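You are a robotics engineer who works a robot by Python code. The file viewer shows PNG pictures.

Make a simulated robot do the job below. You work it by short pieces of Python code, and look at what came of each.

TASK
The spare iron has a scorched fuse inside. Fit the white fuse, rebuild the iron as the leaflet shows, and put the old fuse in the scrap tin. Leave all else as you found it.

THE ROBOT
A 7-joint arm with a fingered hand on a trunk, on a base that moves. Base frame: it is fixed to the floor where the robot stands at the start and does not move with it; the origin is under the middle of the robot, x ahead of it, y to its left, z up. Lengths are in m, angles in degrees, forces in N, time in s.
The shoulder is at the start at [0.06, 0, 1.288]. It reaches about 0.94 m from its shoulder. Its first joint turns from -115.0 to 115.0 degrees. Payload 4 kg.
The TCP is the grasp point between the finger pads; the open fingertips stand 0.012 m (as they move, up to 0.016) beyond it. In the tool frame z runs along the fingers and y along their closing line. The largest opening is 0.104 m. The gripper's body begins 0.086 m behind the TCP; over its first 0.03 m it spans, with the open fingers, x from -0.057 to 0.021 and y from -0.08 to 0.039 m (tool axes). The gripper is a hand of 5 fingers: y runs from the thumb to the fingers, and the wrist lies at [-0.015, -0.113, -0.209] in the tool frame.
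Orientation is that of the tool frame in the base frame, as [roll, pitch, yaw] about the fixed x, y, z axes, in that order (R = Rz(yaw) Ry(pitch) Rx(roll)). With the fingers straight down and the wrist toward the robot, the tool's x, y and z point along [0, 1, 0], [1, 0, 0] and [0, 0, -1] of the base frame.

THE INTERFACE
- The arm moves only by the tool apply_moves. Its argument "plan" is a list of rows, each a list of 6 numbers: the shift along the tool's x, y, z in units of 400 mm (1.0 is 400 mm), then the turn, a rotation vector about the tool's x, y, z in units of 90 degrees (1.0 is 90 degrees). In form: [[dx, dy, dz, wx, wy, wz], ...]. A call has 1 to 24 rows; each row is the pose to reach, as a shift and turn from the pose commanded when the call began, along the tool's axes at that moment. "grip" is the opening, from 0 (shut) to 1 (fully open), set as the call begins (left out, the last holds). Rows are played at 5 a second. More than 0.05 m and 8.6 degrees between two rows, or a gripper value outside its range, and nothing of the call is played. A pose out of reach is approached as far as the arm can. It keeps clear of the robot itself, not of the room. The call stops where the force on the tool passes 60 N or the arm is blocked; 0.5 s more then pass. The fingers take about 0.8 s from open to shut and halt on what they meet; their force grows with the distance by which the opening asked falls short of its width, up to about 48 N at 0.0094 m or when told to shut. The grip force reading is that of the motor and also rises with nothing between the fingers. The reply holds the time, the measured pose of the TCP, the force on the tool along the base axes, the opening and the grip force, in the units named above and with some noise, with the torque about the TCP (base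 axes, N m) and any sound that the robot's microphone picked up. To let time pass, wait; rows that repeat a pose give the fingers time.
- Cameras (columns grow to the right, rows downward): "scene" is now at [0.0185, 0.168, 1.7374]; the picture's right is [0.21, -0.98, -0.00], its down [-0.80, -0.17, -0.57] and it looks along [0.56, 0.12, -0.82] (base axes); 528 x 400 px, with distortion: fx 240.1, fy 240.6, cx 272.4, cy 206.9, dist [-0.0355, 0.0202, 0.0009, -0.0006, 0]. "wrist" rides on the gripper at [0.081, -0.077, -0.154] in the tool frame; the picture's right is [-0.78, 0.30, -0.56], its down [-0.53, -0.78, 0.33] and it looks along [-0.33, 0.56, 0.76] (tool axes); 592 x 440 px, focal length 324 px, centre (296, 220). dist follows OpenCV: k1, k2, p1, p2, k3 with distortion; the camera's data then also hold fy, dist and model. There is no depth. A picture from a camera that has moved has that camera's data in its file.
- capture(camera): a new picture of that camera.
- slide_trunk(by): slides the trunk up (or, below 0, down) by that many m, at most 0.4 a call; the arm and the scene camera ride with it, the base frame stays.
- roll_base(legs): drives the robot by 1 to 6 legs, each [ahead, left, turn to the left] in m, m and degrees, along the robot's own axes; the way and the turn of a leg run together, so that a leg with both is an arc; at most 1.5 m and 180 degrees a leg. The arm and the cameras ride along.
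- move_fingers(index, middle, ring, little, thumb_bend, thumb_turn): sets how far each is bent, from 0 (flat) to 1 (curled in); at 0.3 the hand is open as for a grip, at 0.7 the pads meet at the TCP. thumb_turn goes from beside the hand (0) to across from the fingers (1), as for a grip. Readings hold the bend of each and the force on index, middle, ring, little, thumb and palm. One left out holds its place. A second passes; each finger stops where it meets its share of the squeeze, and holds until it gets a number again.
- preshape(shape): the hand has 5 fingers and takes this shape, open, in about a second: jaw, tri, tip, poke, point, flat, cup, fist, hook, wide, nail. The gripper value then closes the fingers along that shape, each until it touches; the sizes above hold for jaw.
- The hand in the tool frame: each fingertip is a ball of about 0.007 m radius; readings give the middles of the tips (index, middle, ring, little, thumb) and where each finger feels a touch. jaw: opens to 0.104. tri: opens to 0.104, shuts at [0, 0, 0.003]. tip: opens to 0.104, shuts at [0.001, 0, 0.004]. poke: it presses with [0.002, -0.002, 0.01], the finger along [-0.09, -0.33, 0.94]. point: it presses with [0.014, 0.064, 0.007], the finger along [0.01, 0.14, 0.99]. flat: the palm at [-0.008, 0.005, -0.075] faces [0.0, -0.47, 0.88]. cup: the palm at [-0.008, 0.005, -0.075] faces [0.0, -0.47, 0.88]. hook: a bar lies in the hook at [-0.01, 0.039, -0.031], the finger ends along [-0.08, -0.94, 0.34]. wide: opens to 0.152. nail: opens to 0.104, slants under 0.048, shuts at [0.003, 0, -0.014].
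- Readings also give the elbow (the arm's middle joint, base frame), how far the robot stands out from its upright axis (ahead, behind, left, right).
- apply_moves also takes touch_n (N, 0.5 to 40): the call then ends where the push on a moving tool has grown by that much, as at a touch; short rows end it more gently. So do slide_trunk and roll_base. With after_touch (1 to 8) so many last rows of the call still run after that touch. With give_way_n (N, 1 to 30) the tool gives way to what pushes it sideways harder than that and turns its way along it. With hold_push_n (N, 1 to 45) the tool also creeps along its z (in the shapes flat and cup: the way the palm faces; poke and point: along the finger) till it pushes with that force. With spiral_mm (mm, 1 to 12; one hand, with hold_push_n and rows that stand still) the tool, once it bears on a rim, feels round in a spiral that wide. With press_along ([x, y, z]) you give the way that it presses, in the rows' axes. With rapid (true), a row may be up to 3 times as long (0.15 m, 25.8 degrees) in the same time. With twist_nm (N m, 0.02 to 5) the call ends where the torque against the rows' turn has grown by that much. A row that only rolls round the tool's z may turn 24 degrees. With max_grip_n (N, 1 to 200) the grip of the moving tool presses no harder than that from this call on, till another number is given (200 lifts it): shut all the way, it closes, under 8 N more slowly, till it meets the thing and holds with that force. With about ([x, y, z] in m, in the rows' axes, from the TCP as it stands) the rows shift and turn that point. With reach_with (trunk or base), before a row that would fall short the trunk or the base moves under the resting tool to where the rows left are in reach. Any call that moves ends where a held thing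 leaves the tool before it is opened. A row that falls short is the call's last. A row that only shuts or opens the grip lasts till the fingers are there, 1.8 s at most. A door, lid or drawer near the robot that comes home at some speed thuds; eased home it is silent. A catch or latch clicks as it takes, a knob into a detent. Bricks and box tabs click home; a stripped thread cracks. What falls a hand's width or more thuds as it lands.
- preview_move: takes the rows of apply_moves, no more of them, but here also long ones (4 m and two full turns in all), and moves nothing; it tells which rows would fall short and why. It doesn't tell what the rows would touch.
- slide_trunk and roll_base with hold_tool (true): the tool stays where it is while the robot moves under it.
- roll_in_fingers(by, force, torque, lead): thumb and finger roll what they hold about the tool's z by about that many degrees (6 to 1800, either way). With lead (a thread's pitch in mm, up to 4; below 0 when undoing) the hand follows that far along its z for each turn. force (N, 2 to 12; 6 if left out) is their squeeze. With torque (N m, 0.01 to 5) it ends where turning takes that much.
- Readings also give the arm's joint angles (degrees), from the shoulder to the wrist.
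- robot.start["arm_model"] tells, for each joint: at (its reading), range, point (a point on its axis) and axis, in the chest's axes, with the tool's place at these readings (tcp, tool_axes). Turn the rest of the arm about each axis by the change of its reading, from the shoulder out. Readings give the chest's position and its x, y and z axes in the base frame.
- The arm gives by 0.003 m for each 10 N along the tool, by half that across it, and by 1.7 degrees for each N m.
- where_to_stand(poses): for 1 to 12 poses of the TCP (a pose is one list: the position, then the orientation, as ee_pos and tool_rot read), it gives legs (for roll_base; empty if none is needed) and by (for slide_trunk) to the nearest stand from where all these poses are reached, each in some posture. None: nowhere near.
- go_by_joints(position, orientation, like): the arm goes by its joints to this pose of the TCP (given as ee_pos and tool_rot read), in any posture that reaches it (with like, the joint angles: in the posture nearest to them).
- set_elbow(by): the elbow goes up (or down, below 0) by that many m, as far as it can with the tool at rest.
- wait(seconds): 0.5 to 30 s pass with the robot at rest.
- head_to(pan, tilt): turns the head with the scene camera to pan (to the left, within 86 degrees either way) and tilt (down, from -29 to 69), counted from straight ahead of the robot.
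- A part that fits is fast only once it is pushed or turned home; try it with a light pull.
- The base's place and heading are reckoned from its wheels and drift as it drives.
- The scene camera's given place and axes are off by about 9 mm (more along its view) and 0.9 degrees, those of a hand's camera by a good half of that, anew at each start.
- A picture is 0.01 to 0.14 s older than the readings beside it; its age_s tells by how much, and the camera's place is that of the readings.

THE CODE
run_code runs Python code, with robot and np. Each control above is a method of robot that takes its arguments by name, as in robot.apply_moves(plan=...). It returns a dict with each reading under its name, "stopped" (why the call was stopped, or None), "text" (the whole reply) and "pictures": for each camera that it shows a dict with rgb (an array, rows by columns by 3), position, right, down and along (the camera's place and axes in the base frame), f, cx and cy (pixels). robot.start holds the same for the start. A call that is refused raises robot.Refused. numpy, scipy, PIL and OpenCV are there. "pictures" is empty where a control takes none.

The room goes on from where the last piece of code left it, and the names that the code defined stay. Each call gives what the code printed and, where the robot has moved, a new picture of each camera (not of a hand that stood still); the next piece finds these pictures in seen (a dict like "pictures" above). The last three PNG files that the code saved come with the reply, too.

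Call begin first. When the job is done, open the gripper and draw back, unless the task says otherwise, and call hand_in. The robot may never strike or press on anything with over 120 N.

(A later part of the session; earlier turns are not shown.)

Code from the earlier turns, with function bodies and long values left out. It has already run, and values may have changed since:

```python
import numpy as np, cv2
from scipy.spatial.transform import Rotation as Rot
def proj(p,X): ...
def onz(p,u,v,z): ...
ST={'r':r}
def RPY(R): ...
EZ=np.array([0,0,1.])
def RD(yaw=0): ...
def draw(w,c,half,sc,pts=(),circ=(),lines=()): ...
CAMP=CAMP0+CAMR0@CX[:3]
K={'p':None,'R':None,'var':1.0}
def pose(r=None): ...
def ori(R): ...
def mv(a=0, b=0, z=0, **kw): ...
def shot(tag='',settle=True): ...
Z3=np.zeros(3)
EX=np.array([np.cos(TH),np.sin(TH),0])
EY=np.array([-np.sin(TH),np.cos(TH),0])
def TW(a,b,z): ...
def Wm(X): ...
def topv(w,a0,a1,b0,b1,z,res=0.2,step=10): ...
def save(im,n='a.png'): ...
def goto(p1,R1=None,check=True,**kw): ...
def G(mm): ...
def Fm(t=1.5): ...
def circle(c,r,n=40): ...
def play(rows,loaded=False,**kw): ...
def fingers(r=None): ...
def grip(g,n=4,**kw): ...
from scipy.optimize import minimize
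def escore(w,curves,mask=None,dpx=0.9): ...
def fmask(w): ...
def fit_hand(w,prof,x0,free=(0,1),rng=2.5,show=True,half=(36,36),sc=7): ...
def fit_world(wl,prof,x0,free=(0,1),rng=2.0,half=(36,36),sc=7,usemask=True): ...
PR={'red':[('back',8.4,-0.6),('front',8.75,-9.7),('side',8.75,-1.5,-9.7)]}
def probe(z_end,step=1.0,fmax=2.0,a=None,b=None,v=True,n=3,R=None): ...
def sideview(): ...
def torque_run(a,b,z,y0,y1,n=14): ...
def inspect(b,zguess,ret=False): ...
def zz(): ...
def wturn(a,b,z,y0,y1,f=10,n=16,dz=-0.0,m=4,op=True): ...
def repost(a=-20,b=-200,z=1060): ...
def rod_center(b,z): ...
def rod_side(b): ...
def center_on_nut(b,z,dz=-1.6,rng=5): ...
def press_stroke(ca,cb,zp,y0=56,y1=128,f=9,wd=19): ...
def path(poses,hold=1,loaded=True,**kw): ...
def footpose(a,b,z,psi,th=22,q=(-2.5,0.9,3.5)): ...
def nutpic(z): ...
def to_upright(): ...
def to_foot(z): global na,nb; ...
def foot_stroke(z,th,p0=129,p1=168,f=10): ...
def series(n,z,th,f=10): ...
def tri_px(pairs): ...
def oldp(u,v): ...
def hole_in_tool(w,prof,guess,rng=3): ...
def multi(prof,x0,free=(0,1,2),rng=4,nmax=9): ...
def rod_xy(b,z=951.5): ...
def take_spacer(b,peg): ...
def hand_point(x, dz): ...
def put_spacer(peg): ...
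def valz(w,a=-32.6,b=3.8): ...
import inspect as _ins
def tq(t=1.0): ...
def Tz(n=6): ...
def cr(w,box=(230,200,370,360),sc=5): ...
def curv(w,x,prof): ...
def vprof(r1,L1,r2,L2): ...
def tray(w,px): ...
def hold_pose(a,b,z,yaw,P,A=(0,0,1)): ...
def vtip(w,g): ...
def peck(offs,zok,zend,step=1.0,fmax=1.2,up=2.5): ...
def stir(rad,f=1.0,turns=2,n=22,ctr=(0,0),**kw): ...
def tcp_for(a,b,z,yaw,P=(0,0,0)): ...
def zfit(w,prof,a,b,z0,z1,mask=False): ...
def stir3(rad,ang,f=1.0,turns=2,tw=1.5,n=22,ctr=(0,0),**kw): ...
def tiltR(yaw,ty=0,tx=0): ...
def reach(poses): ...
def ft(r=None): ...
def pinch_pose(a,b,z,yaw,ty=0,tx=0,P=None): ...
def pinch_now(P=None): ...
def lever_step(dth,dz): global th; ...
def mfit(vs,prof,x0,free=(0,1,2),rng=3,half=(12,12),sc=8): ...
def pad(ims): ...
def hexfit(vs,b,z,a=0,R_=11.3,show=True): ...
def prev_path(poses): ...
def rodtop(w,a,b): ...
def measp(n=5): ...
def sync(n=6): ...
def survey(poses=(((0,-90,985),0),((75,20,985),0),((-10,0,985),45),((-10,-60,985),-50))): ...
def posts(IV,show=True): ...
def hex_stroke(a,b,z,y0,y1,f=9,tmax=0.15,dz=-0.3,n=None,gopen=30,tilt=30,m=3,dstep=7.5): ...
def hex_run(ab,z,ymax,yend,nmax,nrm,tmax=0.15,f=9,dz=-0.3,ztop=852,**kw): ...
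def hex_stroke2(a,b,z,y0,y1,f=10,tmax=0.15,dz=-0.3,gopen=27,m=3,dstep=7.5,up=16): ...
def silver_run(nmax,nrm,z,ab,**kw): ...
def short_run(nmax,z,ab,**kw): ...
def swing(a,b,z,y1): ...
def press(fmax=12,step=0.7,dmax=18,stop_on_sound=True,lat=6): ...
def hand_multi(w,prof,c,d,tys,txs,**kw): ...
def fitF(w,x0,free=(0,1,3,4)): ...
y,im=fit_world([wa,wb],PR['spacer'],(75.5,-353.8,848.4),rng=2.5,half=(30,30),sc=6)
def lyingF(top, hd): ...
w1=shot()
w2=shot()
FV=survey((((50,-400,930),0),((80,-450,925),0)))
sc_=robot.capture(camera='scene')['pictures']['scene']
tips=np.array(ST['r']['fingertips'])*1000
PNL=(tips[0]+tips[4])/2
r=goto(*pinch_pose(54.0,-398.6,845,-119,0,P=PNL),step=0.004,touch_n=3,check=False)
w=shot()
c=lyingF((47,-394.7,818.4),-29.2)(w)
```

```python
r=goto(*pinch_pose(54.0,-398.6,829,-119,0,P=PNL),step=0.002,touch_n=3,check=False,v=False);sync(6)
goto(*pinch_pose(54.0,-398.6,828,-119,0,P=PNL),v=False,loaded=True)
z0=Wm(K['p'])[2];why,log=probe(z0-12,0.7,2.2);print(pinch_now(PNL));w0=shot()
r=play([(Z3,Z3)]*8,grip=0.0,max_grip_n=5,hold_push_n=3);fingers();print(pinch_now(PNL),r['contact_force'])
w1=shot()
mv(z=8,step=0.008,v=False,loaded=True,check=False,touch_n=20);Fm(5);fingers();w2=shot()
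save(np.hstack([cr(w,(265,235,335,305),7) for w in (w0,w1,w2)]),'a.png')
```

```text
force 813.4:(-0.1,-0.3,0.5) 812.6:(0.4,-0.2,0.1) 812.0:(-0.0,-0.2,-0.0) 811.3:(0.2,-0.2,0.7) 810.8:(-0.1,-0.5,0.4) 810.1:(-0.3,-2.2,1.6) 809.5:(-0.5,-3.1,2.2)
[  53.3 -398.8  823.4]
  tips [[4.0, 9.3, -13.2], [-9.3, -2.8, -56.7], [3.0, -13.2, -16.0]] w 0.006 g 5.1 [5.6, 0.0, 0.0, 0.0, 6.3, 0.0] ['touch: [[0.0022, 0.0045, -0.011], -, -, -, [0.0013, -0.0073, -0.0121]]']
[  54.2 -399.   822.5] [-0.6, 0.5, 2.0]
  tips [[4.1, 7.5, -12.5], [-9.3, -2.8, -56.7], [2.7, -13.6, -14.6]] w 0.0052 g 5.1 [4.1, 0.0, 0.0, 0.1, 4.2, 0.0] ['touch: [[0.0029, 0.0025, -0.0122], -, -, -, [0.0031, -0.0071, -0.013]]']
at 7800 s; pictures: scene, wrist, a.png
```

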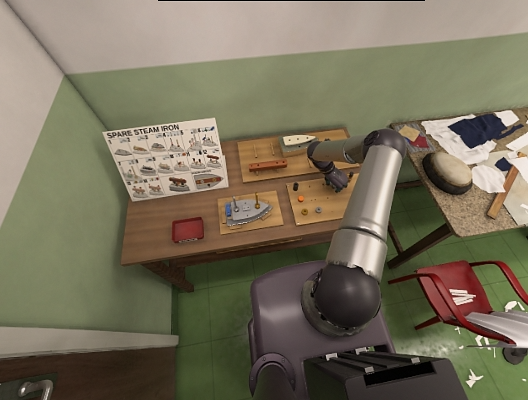

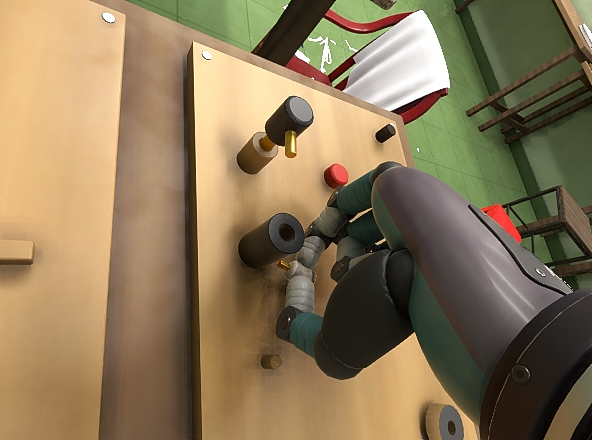

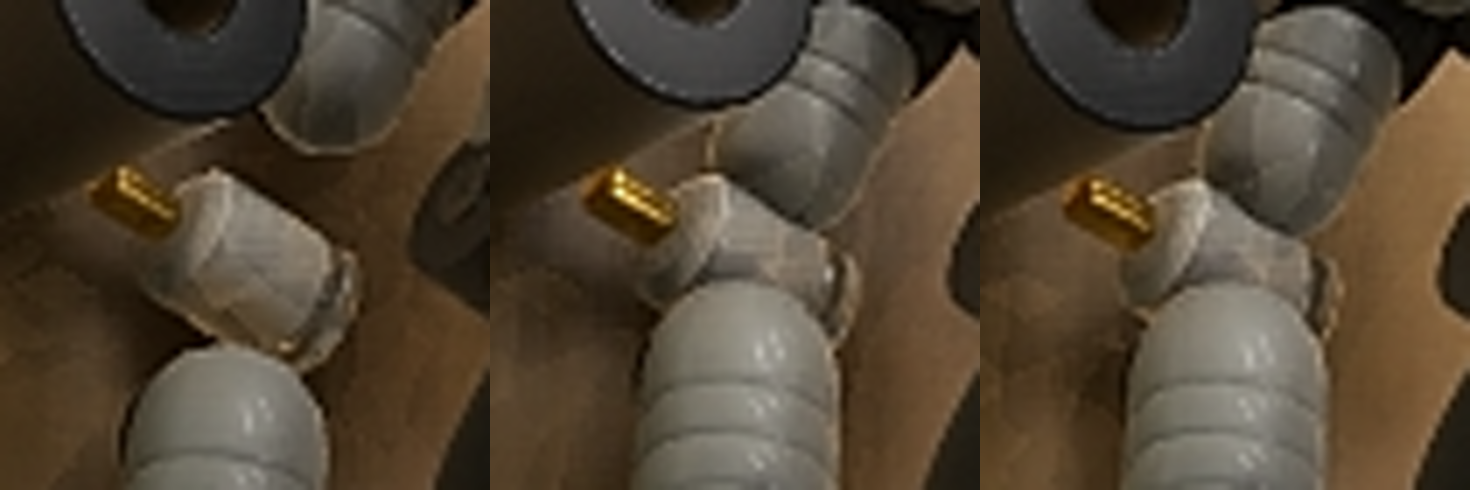

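```python
ims=[cr(w2,(275,245,325,295),7)]
for i in range(3):
    for j in range(3):
        mv(a=-2,b=1,v=False,loaded=True,check=False,touch_n=20);Fm(1.5)
    fingers();ims.append(cr(shot(),(275,245,325,295),7))
save(np.hstack(ims),'a.png')
```

```text
tips [[4.1, 7.5, -12.5], [-9.3, -2.8, -56.7], [2.7, -13.6, -14.6]] w 0.0052 g 5.0 [4.0, 0.1, 0.0, 0.0, 4.2, 0.0] ['touch: [[0.0025, 0.0029, -0.0124], -, -, -, [0.0028, -0.0068, -0.0134]]']
  tips [[4.1, 7.4, -14.2], [-9.3, -2.8, -56.7], [2.7, -13.6, -14.6]] w 0.0052 g 4.9 [4.6, 0.1, 0.1, 0.0, 4.9, 0.0] ['touch: [[0.0031, 0.0025, -0.0113], -, -, -, [0.0024, -0.0073, -0.0131]]']
  tips [[4.1, 7.4, -14.2], [-9.3, -2.8, -56.7], [2.7, -13.6, -14.6]] w 0.0052 g 5.7 [4.7, 0.0, 0.1, 0.0, 4.8, 0.1] ['touch: [[0.0024, 0.0025, -0.0123], -, -, -, [0.0029, -0.0076, -0.0131]]']
at 7823 s; pictures: scene, wrist, a.png
```

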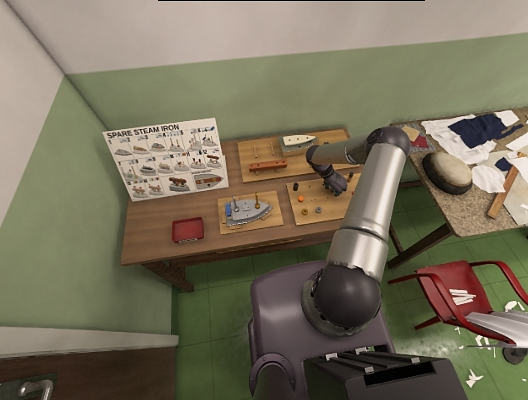

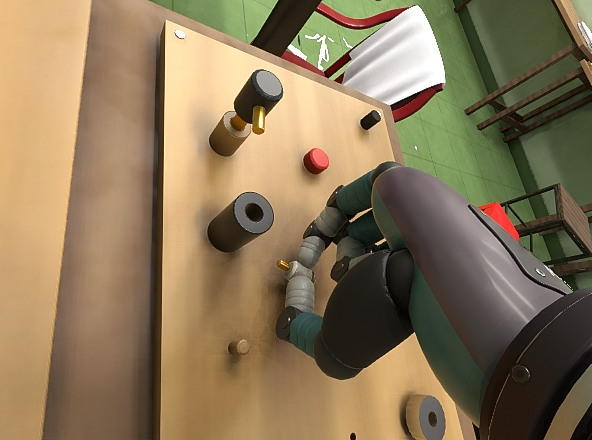

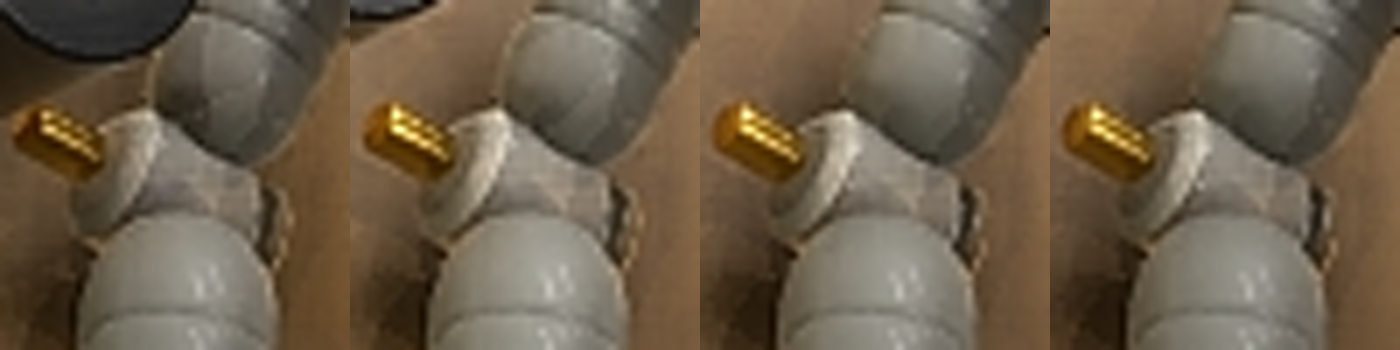

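```python
w=shot()
PR['fuseF']=[('side',5.6,-3.5,-15.5),('full',5.5,-16.0),('side',2.0,-18,-23.3),('full',1.8,-23.8)]
for z in (-9.5,-11):
    x,im=fit_hand(w,PR['fuseF'],(-4.5,-2.7,z,90,0),free=(0,1,4),half=(22,18),sc=13,rng=2.5);print(x,hand_point(x,24),escore(w,curv(w,x,PR['fuseF']),fmask(w)))
x,im=fit_hand(w,PR['fuseF'],(-4.5,-2.7,-10.3,90,0),free=(0,1,3,4),half=(22,18),sc=13,rng=2.5);print(x,hand_point(x,24))
XN=x.copy();PT=hand_point(XN,24)
goto(*pinch_pose(30,-375,865,-119,0,P=PNL),v=False,step=0.01)
goto(*pinch_pose(10,-355,865,-30,0,P=PNL),v=False)
goto(*pinch_pose(10,-355,865,65,0,P=PNL),v=False)
print(prev_path([pinch_pose(5.8,-353.5,850,68,-40,P=PT),pinch_pose(5.8,-353.5,835,70,-72,P=PT),pinch_pose(5.8,-353.5,805,70,-72,P=PT)]))
goto(*pinch_pose(5.8,-353.5,855,68,-40,P=PT),v=False)
r=goto(*pinch_pose(5.8,-353.5,840,70,-72,P=PT),astep=3,touch_n=4,check=False);print(sync(5),r['elbow'],r['joint angles']);fingers()
w=shot();save(np.hstack([im,cr(w,(258,245,328,297),9)]),'a.png')
```

```text
[-6.3  -2.58 -9.5  90.    1.9 ] [17.6947 -3.0866 -9.5084] 101.73880956880939
[ -5.59  -3.45 -11.    90.     1.63] [ 18.4061  -3.8846 -11.0062] 102.59882464447585
[ -5.72  -3.07 -10.3   91.01   2.61] [ 18.2661  -3.7579 -10.7387]
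would fall short: row 2, 3 (row 2: the arm would meet the robot's body; short by 0.003 m and 16.0 degrees; another posture of the arm reaches the last pose; with reach_with the robot looks for a place from which the rows are in reach)
stop None | cmd [  22.6 -355.9  854.6] meas [  23.2 -356.4  855.3] [ 68.89  45.12 -17.39] | F [ 0.2 -0.4 -0.4] T [0.02, 0.0, -0.01] | w 0.0049 g 5.3 [3.7, 0.1, 0.0, 0.1, 3.6, 0.0] ['touch: [[0.0028, 0.0025, -0.0125], -, -, -, [0.0022, -0.0075, -0.0117]]', "out of reach, approached as far as the arm can: row 7 (row 7: the arm would meet the robot's body; short by 0.001 m and 3.0 degrees)"]
Traceback (most recent call last):
  File "code222", line 12, in <module>
    r=goto(*pinch_pose(5.8,-353.5,840,70,-72,P=PT),astep=3,touch_n=4,check=False);print(sync(5),r['elbow'],r['joint angles']);fingers()
  File "code28", line 8, in goto
    return _goto(p1,R1,**kw)
  File "code23", line 59, in goto
    r=play(rows,loaded,**kw)
  File "code30", line 6, in play
    brief(r);raise RuntimeError('out of reach')
             ^^^^^^^^^^^^^^^^^^^^^^^^^^^^^^^^^^
RuntimeError: out of reach
at 7835 s; pictures: scene, wrist
```

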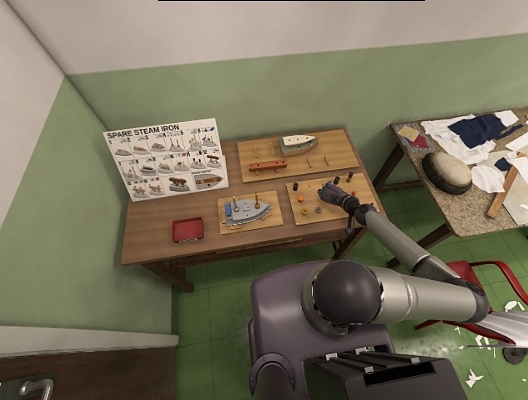

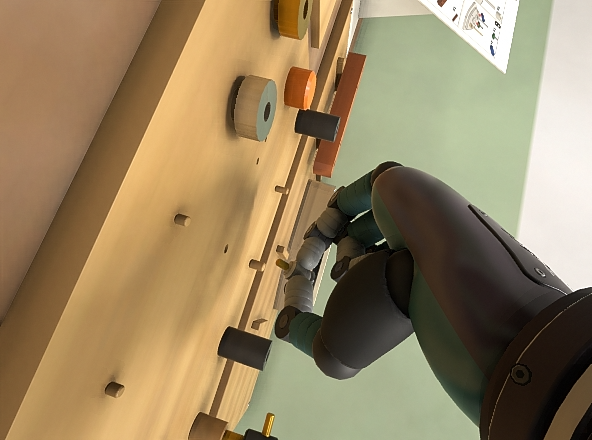

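```python
sync(4);r=ST['r'];print(r['elbow'],r['joint angles'],r['chest position'],pinch_now(PT));print(Rot.from_matrix(RD(69).T@K['R']).as_rotvec(degrees=True))
for yaw in (50,60,80,90,100):
    for ty in (-72,):
        ps=[pinch_pose(5.8,-353.5,845,yaw,-56,P=PT),pinch_pose(5.8,-353.5,835,yaw,ty,P=PT),pinch_pose(5.8,-353.5,806,yaw,ty,P=PT)]
        p,R=ps[-1];print(yaw,ty,'cam',Wm(p+R@CAMP),prev_path(ps)[:260])
p,R=pinch_pose(5.8,-353.5,806,85,-72,P=PT)
print(robot.where_to_stand(poses=[[float(x) for x in np.r_[p,RPY(R)]]])['text'][:300])
```

```text
[0.139, -0.0791, 1.115] [98.1, 114.2, 60.5, 99.5, -57.2, 7.9, -136.1] [0.2043, 0.2305, 1.2549] [   4.1 -353.1  845.5]
[ -0.003  -57.529    0.1667]
50 -72 cam [-171.2 -308.2  788.9] every row is in reach
60 -72 cam [-176.4 -339.6  788.9] would fall short: row 2 (row 2: the arm would meet the robot's body; short by 0.003 m and 8.0 degrees; another posture of the arm reaches the last pose; with reach_with the robot looks for a place from which the rows are in reach)
80 -72 cam [-170.1 -402.8  788.9] would fall short: row 2, 3 (row 2: the arm would meet the robot's body; short by 0.005 m and 12.0 degrees; another posture of the arm reaches the last pose; with reach_with the robot looks for a place from which the rows are in reach)
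90 -72 cam [-158.9 -432.6  788.9] would fall short: row 2, 3 (row 2: the arm would meet the robot's body; short by 0.005 m and 12.0 degrees; another posture of the arm reaches the last pose; with reach_with the robot looks for a place from which the rows are in reach)
100 -72 cam [-142.7 -460.   788.9] would fall short: row 2, 3 (row 2: the arm would meet the robot's body; short by 0.005 m and 12.0 degrees; another posture of the arm reaches the last pose; with reach_with the robot looks for a place from which the rows are in reach)
legs: []
by: 0.0
at 7837 s; pictures: scene, wrist
```

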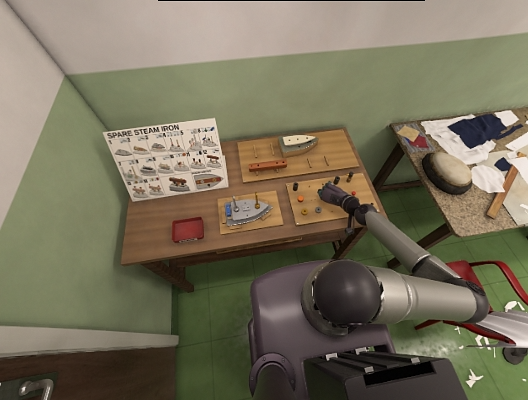

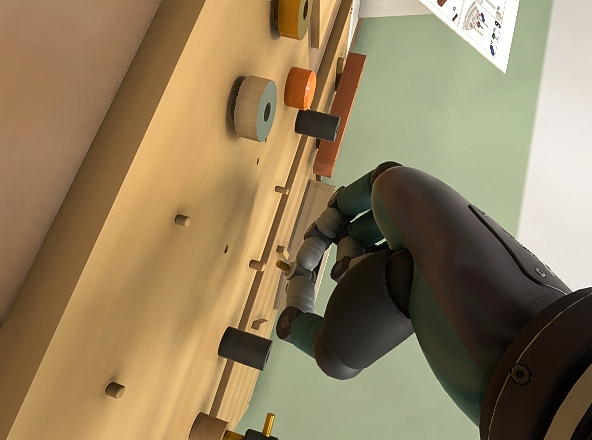

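```python
goto(*pinch_pose(5.8,-353.5,845,50,-56,P=PT),v=False,astep=4,check=False)
r=goto(*pinch_pose(5.8,-353.5,835,50,-66,P=PT),astep=2,touch_n=4,check=False,v=False);sync(4)
r=goto(*pinch_pose(5.8,-353.5,819,50,-66,P=PT),step=0.002,touch_n=3,check=False);print(sync(6),r['elbow'],pinch_now(PT));fingers()
w=shot()
x,im=fit_hand(w,PR['fuseF'],XN,free=(0,1,3,4),half=(26,20),sc=12,rng=1.5);print(x,hand_point(x,24))
im2=draw(w,proj(w,TW(5.8,-353.5,822)),(26,20),12,lines=[(proj(w,circle(TW(5.8,-353.5,812.6),0.00265)),(0,255,0))])
save(np.hstack([im,im2]),'a.png')
```

```text
stop None | cmd [  21.2 -362.   831.2] meas [  20.8 -362.7  831.1] [ 50.16  40.26 -33.62] | F [-0.1 -0.2 -0.1] T [-0.04, 0.03, 0.01] | w 0.0049 g 4.9 [4.5, 0.1, 0.1, 0.1, 4.5, 0.0] ['touch: [[0.0017, 0.003, -0.0113], -, -, -, [0.0024, -0.0074, -0.0119]]']
[-0.4 -0.8 -0.1] [0.1921, -0.1046, 1.1336] [   5.2 -354.7  818.8]
  tips [[4.1, 7.4, -14.2], [-8.0, -3.2, -56.9], [1.7, -13.5, -14.8]] w 0.0049 g 4.9 [4.6, 0.0, 0.0, 0.1, 4.4, 0.0] ['touch: [[0.0022, 0.0034, -0.0112], -, -, -, [0.0017, -0.0067, -0.0117]]']
[ -4.93  -2.72 -10.3   90.47   2.55] [ 19.0595  -3.3962 -10.5119]
at 7848 s; pictures: scene, wrist, a.png
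```

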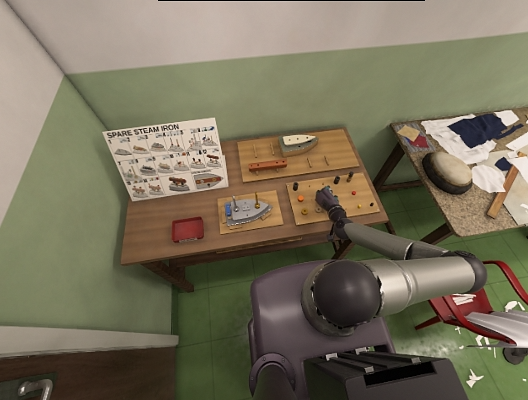

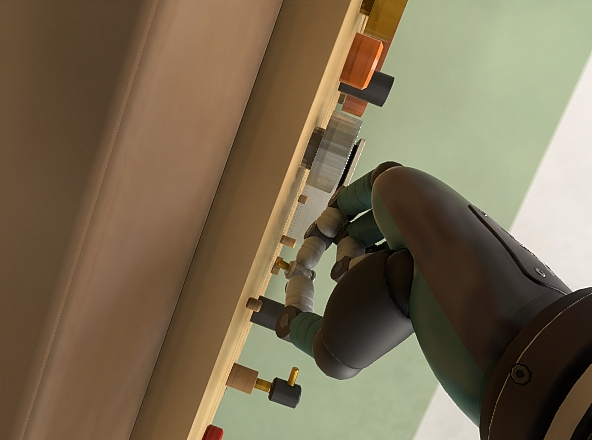

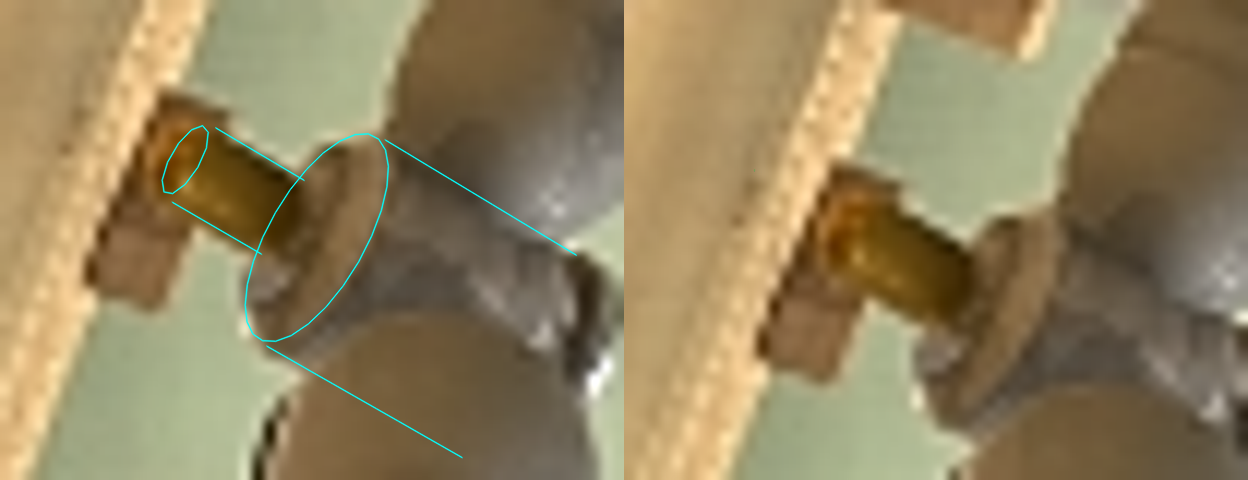

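```python
print(sync(6))
w=shot('f')
tip=Wm(K['p']+K['R']@PT/1000);print(tip, Wm(K['p']), ft())
x,im=fit_hand(w,PR['fuseH'],XN,free=(0,1,3,4),rng=1) if False else (None,None)
H0=TW(5.8,-353.5,812.6)
c=[H0+0.00265*(np.cos(t)*EX+np.sin(t)*EY) for t in np.linspace(0,2*np.pi,30)]
im=draw(w,proj(w,H0+0.008*EZ),(60,50),7,lines=[(proj(w,np.array(c)),(0,255,0)),(proj(w,np.array([K['p']+K['R']@PT/1000,K['p']+K['R']@(PT-[24,0,0])/1000])),(255,0,0))])
save(im,'a');save(w['rgb'],'b')
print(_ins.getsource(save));print(PR['fuse'],PR['fuseH'],PR['fuseF'],PR['fuseW'])
```

```text
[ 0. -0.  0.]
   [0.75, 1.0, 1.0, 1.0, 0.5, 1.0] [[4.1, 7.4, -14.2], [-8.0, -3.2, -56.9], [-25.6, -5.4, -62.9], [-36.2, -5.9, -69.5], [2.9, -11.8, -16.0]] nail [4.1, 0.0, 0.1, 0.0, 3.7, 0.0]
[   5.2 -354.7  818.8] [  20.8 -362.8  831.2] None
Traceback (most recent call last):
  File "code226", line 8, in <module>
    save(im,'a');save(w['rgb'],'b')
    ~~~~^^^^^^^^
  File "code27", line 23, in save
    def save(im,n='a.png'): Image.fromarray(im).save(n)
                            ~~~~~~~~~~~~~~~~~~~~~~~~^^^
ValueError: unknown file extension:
at 7852 s; pictures: scene, wrist
```

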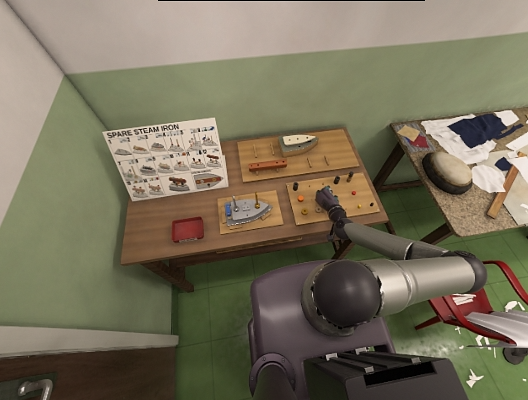

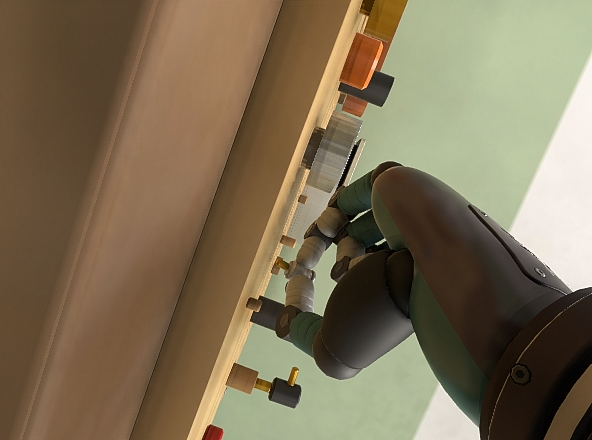

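```python
save(im,'a.png')
print(Wm(np.array(w['position'])) if 'position' in w else w.keys())
print(PR['fuse'],PR['fuseH'],PR['fuseF'],PR['fuseW'])
```

```text
[-172.6 -309.3  818.3]
[('full', 5.7, 0), ('side', 6.2, -1, -14), ('front', 6.2, -15)] [('full', 5.9, 0), ('side', 6.2, -1, -14), ('front', 6.2, -15.5)] [('side', 5.6, -3.5, -15.5), ('full', 5.5, -16.0), ('side', 2.0, -18, -23.3), ('full', 1.8, -23.8)] [('full', 5.7, 0), ('side', 6.1, -1, -14), ('front', 6.1, -15.5)]
at 7852 s; pictures: a.png
```

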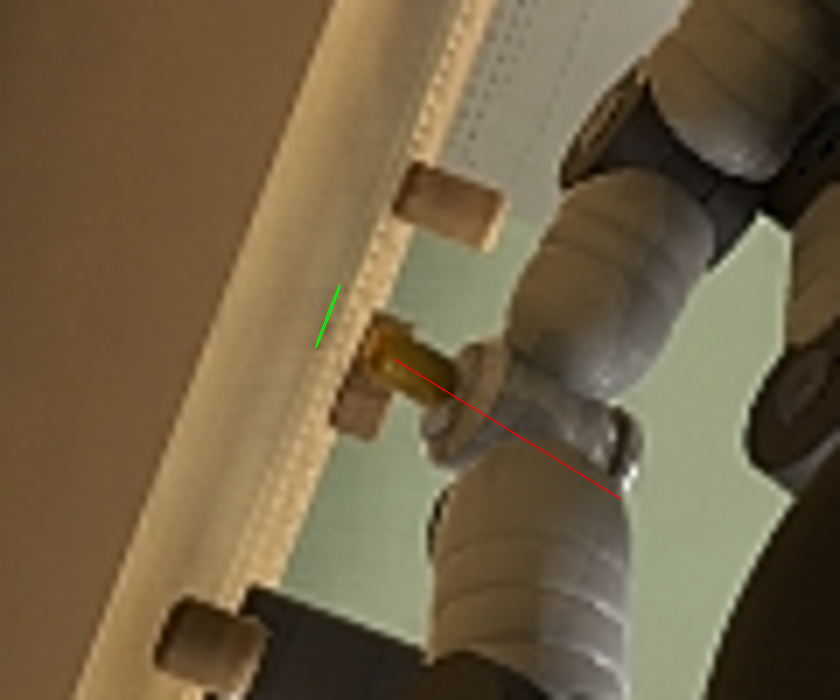

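```python
PT=np.array([19.8,-3.4,-10.5])
def tipnow(): return Wm(K['p']+K['R']@PT/1000)
print(tipnow())
ps=[pinch_pose(5.8,-353.5,817.5,50,ty,0,P=PT) for ty in (-67.5,-69,-70.5,-72)]
print(prev_path(ps))
for ty in(-74,-76,-78):
    print(ty,prev_path(ps+[pinch_pose(5.8,-353.5,810,50,ty,0,P=PT)])[:200])
# lowest points of the hand
def lowpts(p,R):
    pts={'cam':[81,-77,-154],'body1':[21,-80,-86],'body2':[21,39,-86],'body3':[24,0,-116],'wrist':[-15,-113,-209],'idx':[11,7,-14],'th':[10,-12,-16]}
    return {k:Wm(p+R@np.array(v)/1000) for k,v in pts.items()}
print(lowpts(*ps[-1]))
print(lowpts(*pinch_pose(5.8,-353.5,808,50,-72,0,P=PT)))
```

```text
[   5.1 -354.2  817.3]
every row is in reach
-74 every row is in reach
-76 every row is in reach
-78 every row is in reach
{'cam': array([-160.5, -310. ,  803.6]), 'body1': array([ -98.7, -365.8,  839.7]), 'body2': array([ -22.2, -274.6,  839.7]), 'body3': array([ -69.9, -285.6,  846.1]), 'wrist': array([-201. , -323. ,  911.9]), 'idx': array([  12. , -345.1,  827. ]), 'th': array([  -1.4, -358.7,  828.5])}
{'cam': array([-160.5, -310. ,  794.1]), 'body1': array([ -98.7, -365.8,  830.2]), 'body2': array([ -22.2, -274.6,  830.2]), 'body3': array([ -69.9, -285.6,  836.6]), 'wrist': array([-201. , -323. ,  902.4]), 'idx': array([  12. , -345.1,  817.5]), 'th': array([  -1.4, -358.7,  819. ])}
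at 7852 s; pictures: scene, wrist
```

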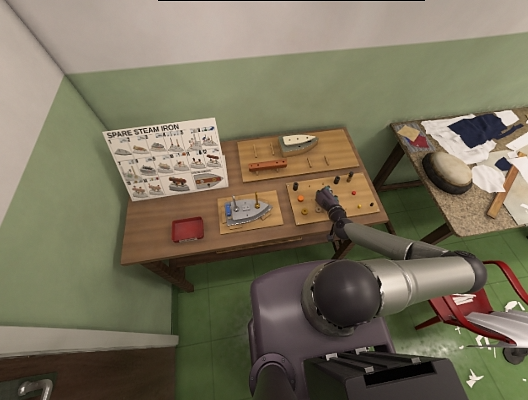

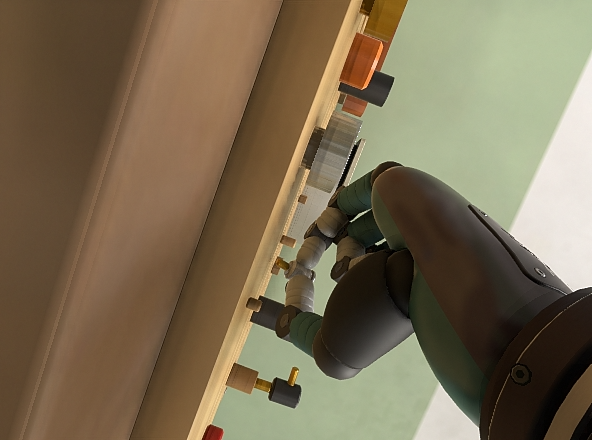

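```python
ps=[pinch_pose(5.8,-353.5,816,50,ty,0,P=PT) for ty in (-67,-68,-69)]
path(ps,hold=2,loaded=False);print(sync(6),tipnow())
goto(*pinch_pose(5.8,-353.5,815,50,-69,0,P=PT),v=False);print(sync(4),tipnow(),Fm(1))
zT=Wm(K['p'])[2]-tipnow()[2]
why,log=probe(810+zT,0.7,1.0)
print(zT,sync(4),tipnow(),Tz());fingers()
w=shot('f')
def showtip(w,half=(50,45),sc=8):
    P_=w['tp']+w['tR']@PT/1000
    return draw(w,proj(w,H0+0.008*EZ),half,sc,lines=[(proj(w,np.array(c)),(0,255,0)),(proj(w,np.array([P_,w['tp']+w['tR']@(PT-[24,0,0])/1000])),(255,0,0))])
save(showtip(w),'a.png')
```

```text
[-0.8  0.3  1.1] [   4.8 -353.   817.5]
[ 0.7 -0.2 -1. ] [   6.8 -353.8  813.6] [-0.05 -0.1   0.26]
  force 827.7:(0.2,0.1,2.1)
14.799999999999955 [ 0.  -0.   0.2] [   6.9 -353.8  813.2] [ 0.028  0.007 -0.002]
  tips [[4.1, 8.2, -13.4], [-8.0, -3.2, -56.9], [3.3, -12.9, -14.6]] w 0.0047 g 5.1 [4.1, 0.1, 0.0, 0.0, 4.1, 0.1] ['touch: [[0.0027, 0.0047, -0.0124], -, -, -, [0.0017, -0.0073, -0.0095]]']
at 7867 s; pictures: scene, wrist, a.png
```

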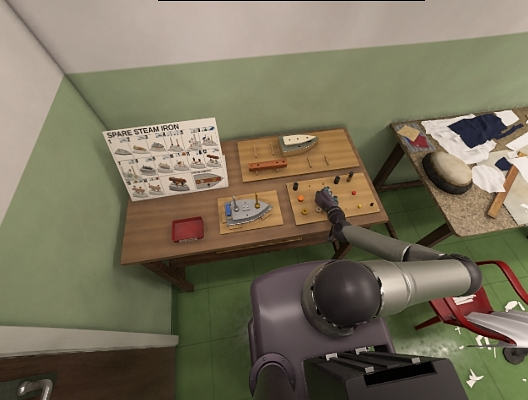

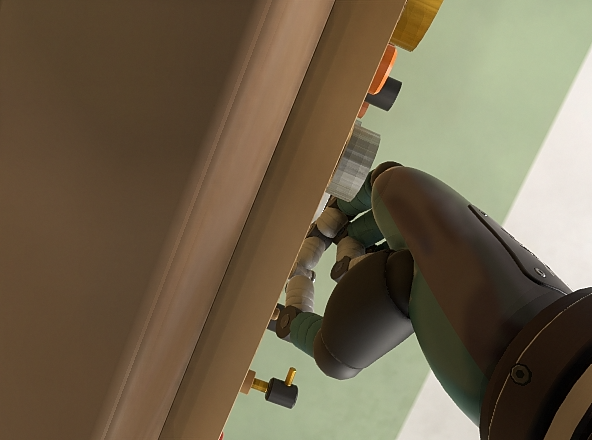

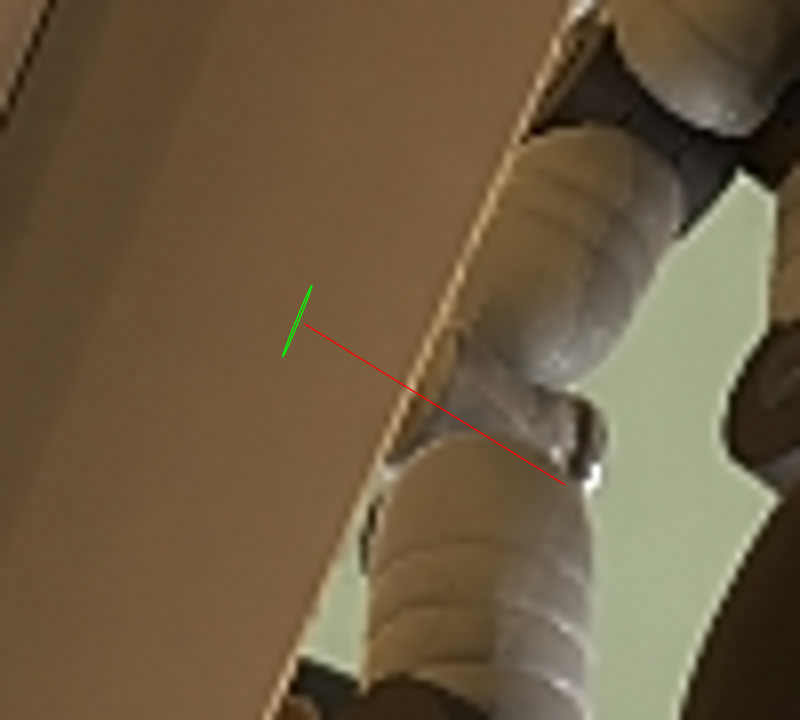

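```python
def rel(a,b,z,n=3,loaded=True):
    p0,R0=pose();d=R0.T@(a*EX+b*EY+z*EZ)/1000
    return play([(d,Z3)]*n,loaded=loaded)
rel(0,0,1.2);print(sync(4),tipnow(),Fm(0.6))
t=tipnow();rel(5.1-t[0],-353.0-t[1],0);print(sync(4),tipnow(),Fm(0.6))
t=tipnow()
if np.hypot(t[0]-5.1,t[1]+353)>0.6: rel(5.1-t[0],-353.0-t[1],0);print(sync(4),tipnow(),Fm(0.6))
for i in range(8):
    rel(0,0,-0.6);sync(3);F=Fm(0.8);print(tipnow(),F,Tz())
    if F[2]>1.0 or np.hypot(*F[:2])>1.2 or tipnow()[2]<809: break
fingers()
```

```text
[-0.3  0.2 -0.2] [   6.6 -353.6  814.2] [-0.28  0.    0.1 ]
[-0.  -0.6  0.7] [   5.1 -353.6  814.9] [ 0.03  0.17 -0.02]
[-0.2  0.  -0.6] [   4.8 -353.   814.3] [-0.18  0.16  0.35]
[   4.8 -353.   814.3] [ 0.07 -0.11  0.02] [-0.003  0.003 -0.005]
[   5.  -352.3  814.2] [-0.24 -0.5   0.85] [0.013 0.02  0.003]
[   5.3 -352.8  814. ] [-0.32 -0.14  1.37] [ 0.005  0.02  -0.008]
  tips [[4.1, 8.2, -13.4], [-8.0, -3.2, -56.9], [3.3, -12.9, -14.6]] w 0.0047 g 4.7 [4.5, 0.0, 0.0, 0.0, 4.9, 0.1] ['touch: [[0.0032, 0.0025, -0.0105], -, -, -, [0.0016, -0.0067, -0.0103]]']
at 7895 s; pictures: scene, wrist
```

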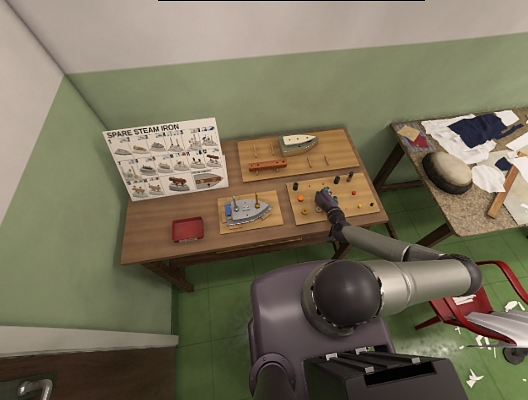

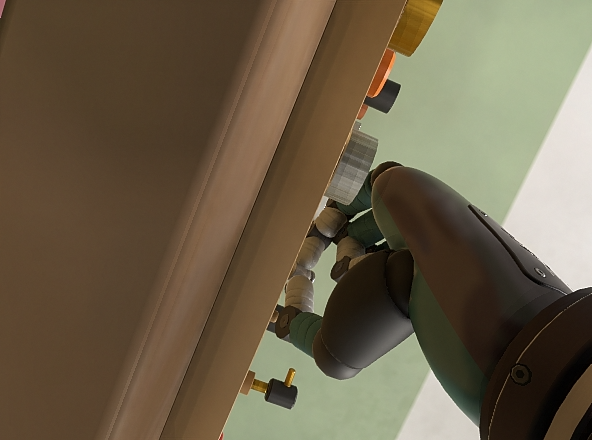

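```python
def stird(rad,f=1.0,turns=2,ctr=(0,0)):
    d=K['R'].T@(-EZ)
    r=stir(rad,f,turns,ctr=ctr,press_along=[float(x) for x in d]);sync(4);print(tipnow(),Fm(0.8),Tz());return r
r=stird(1.5,1.0,1.5,ctr=(1.0,-0.8))
fingers()
w=shot('f');save(showtip(w),'a.png')
```

```text
stir None [  21.  -361.4  827.5] [0.1, 0.7, 0.7] []
[   6.3 -353.7  813.1] [-0.24 -0.09  0.05] [ 0.    -0.002 -0.007]
  tips [[3.7, 5.9, -12.9], [-8.4, -3.7, -54.0], [1.8, -11.9, -15.2]] w 0.002 g 2.7 [1.8, 0.0, 0.0, 0.1, 1.8, 0.0] ['touch: [[0.0073, 0.0023, -0.0074], -, -, -, [0.0083, -0.0076, -0.0082]]']
at 7907 s; pictures: scene, wrist, a.png
```

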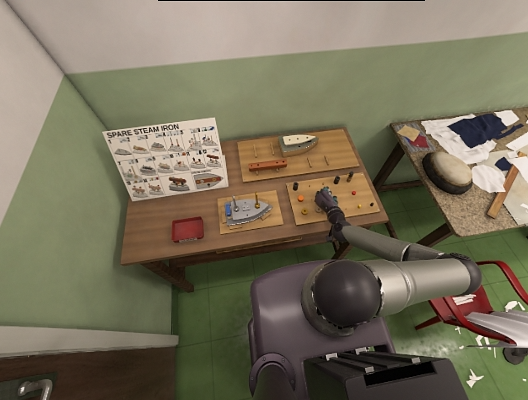

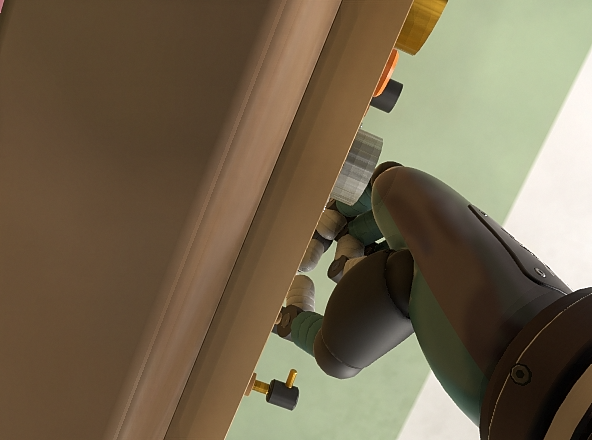

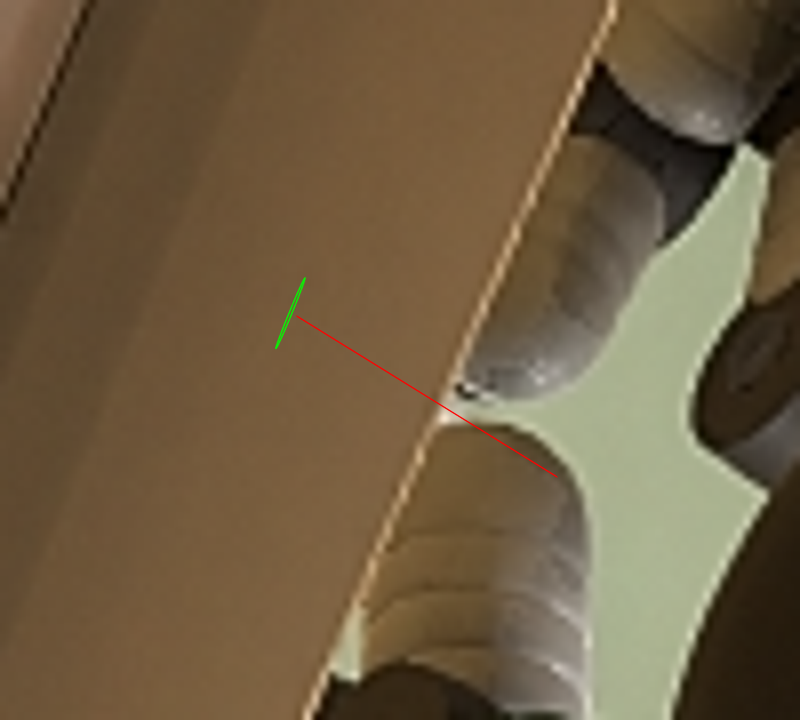

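```python
grip(G(20),n=5);fingers();print(Fm(0.6))
rel(0,0,4,loaded=False);print(Fm(0.5))
rel(0,0,10,loaded=False);sync(3);print(tipnow(),Fm(0.5))
w=shot('f');save(showtip(w,(70,60),6),'a.png')
```

```text
tips [[3.4, 17.7, -13.2], [-8.9, -3.4, -47.1], [3.5, -17.8, -15.5]] w 0.02 g 0.0 [0.0, 0.0, 0.0, 0.1, 0.1, 0.0] []
[-0.25 -0.46 -0.04]
[-0.25 -0.04  0.08]
[   6.7 -353.1  826.3] [ 0.34 -0.25  0.3 ]
at 7914 s; pictures: scene, wrist, a.png
```

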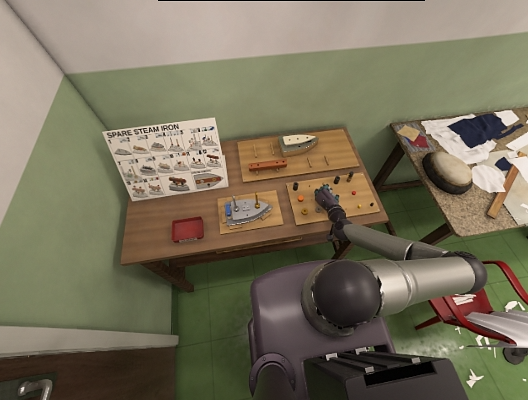

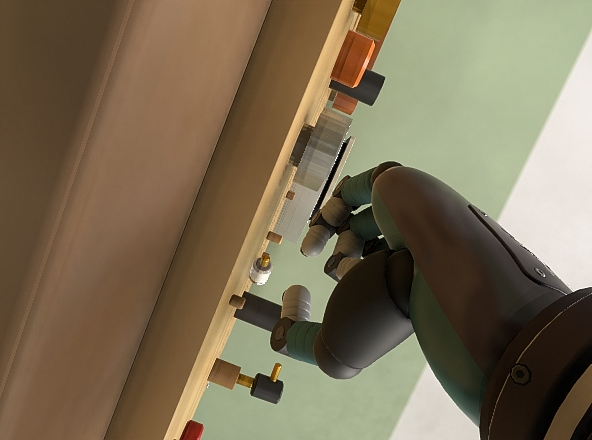

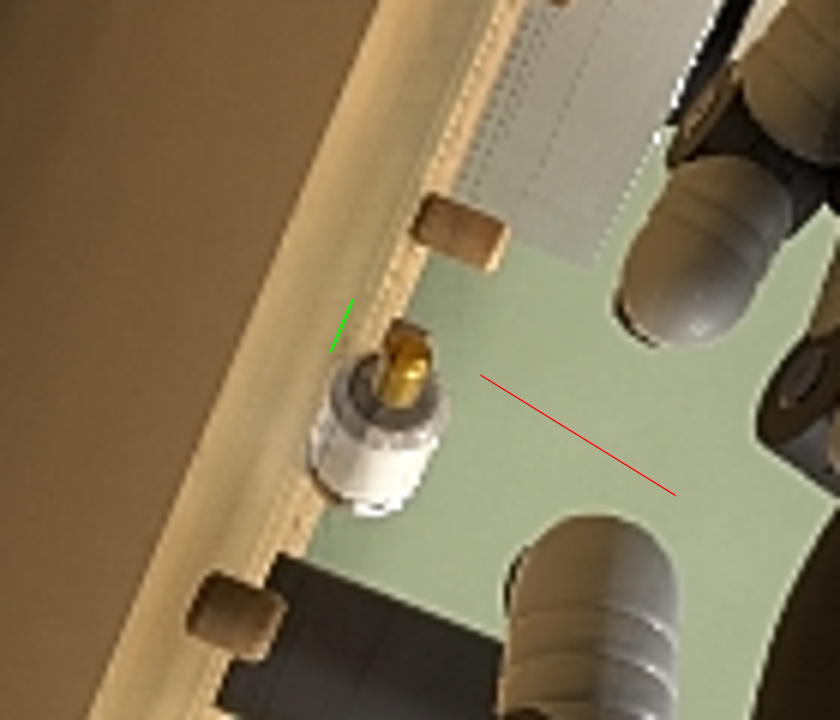

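```python
print(PR['nut'],PR['rod'],PR['spacer'])
ps=[pinch_pose(6,-353,z,50,ty,0,P=PT) for z,ty in ((835,-68),(845,-64),(855,-58),(865,-52),(875,-45),(880,-38),(885,-31),(890,-24),(890,-16),(890,-8),(890,0))]
print(prev_path(ps))
path(ps,hold=2,loaded=False);sync(4);print(Wm(K['p']),ST['r']['joint angles'],ST['r']['elbow'])
w=shot('f');save(cr(w,(200,150,400,380),4),'a.png')
```

```text
[('full', 13.4, 0), ('full', 4.1, 0)] [('full', 2.7, 0), ('back', 3.7, -1), ('side', 3.7, -1, -9)] [('full', 10.7, 0), ('side', 10.75, -1, -30)]
every row is in reach
[  22.1 -363.7  879. ] [59.8, 74.7, 36.0, 82.1, 4.0, 32.9, -101.6] [0.3489, -0.1106, 1.3461]
at 7919 s; pictures: scene, wrist, a.png
```

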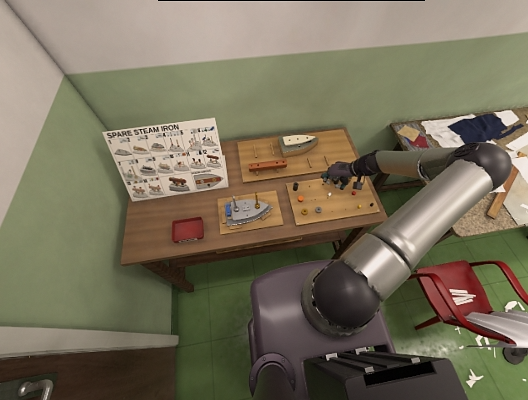

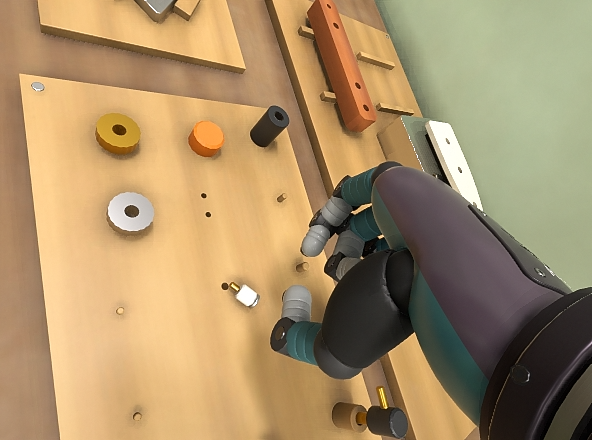

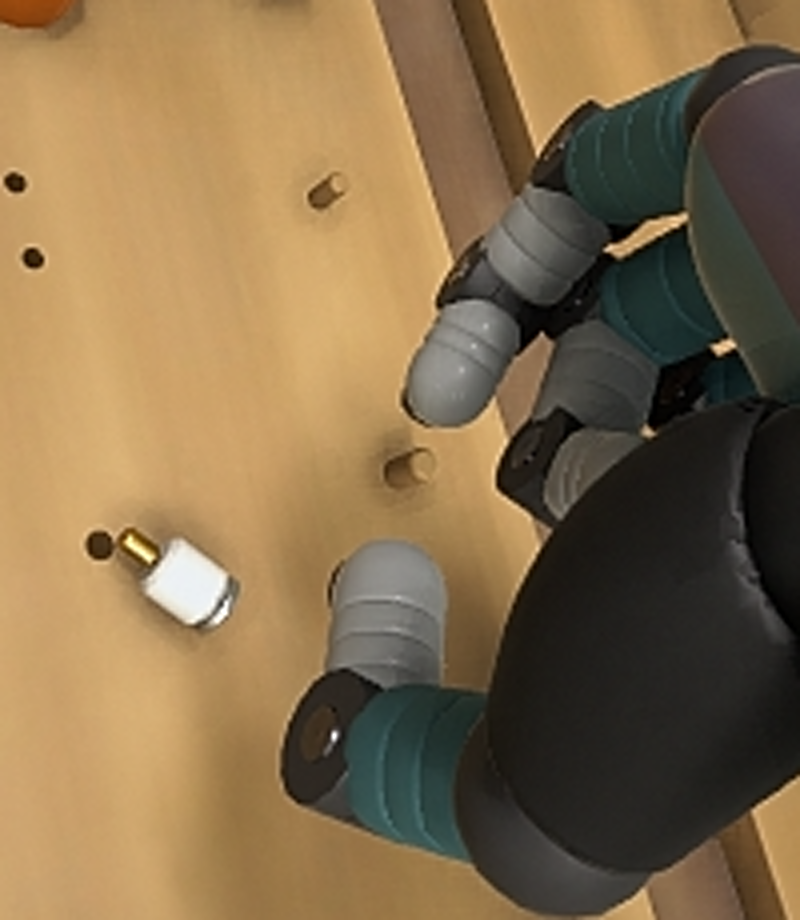

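```python
print(PNL)
def fit_lying(wl,x0):
    def S(x): 
        f=lyingF((x[0],x[1],818.35),x[2]);return sum(escore(w,f(w),fmask(w)) for w in wl)
    x=np.array(x0,float)
    best=max((S(x+[da,db,dh]),da,db,dh) for da in np.arange(-3,3.1,1) for db in np.arange(-3,3.1,1) for dh in (-12,-6,0,6,12));x+=best[1:]
    o=minimize(lambda v:-S(v),x,method='Nelder-Mead',options=dict(initial_simplex=np.vstack([x,x+np.diag([.5,.5,3])]),xatol=0.03,fatol=0.01));x=o.x
    ims=[]
    for w in wl:
        c_=lyingF((x[0],x[1],818.35),x[2])(w);ims.append(draw(w,proj(w,np.vstack(c_).mean(0)),(30,30),7,lines=[(proj(w,Q),(0,255,0)) for Q in c_]))
    return x.round(2),np.hstack(ims)
w1=w
A_=Wm(onz(w,(200+230/4,150+612/4),0.81835));B_=Wm(onz(w,(200+124/4,150+535/4),0.81835));print(A_,B_)
hd=np.degrees(np.arctan2(B_[1]-A_[1],B_[0]-A_[0]));print(hd)
x,im=fit_lying([w],(A_[0],A_[1],hd));print(x);save(im,'a.png')
y,im=fit_world(w,PR['nut'],(-50.5,-294.5,826.3));print(y);save(im,'b.png')
print(Wm(onz(w,(200+99/4-.4,150+545/4-.4),0.8126)))
```

```text
[  2.6   -0.45 -13.9 ]
Traceback (most recent call last):
  File "code234", line 13, in <module>
    A_=Wm(onz(w,(200+230/4,150+612/4),0.81835));B_=Wm(onz(w,(200+124/4,150+535/4),0.81835));print(A_,B_)
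          ~~~^^^^^^^^^^^^^^^^^^^^^^^^^^^^^^^^^
TypeError: onz() missing 1 required positional argument: 'z'
at 7919 s; pictures: none, as the robot has not moved
```

```python
def px(w,u,v,z): return Wm(onz(w,u,v,z/1000))
A_=px(w,200+230/4,150+612/4,818.35);B_=px(w,200+124/4,150+535/4,818.35);print(A_,B_)
hd=np.degrees(np.arctan2(B_[1]-A_[1],B_[0]-A_[0]));print(hd)
x,im=fit_lying([w],(A_[0],A_[1],hd));print(x);save(im,'a.png')
y,im=fit_world(w,PR['nut'],(-50.5,-294.5,826.3));print(y);save(im,'b.png')
print(px(w,200+99/4-.4,150+545/4-.4,812.6))
```

```text
[  24.4 -372.   818.4] [   7.2 -353.4  818.4]
132.7605240620481
[  22.93 -372.44  127.9 ]
[ -51.28 -294.61  826.3 ]
[   4.3 -353.3  812.6]
at 7919 s; pictures: a.png, b.png
```

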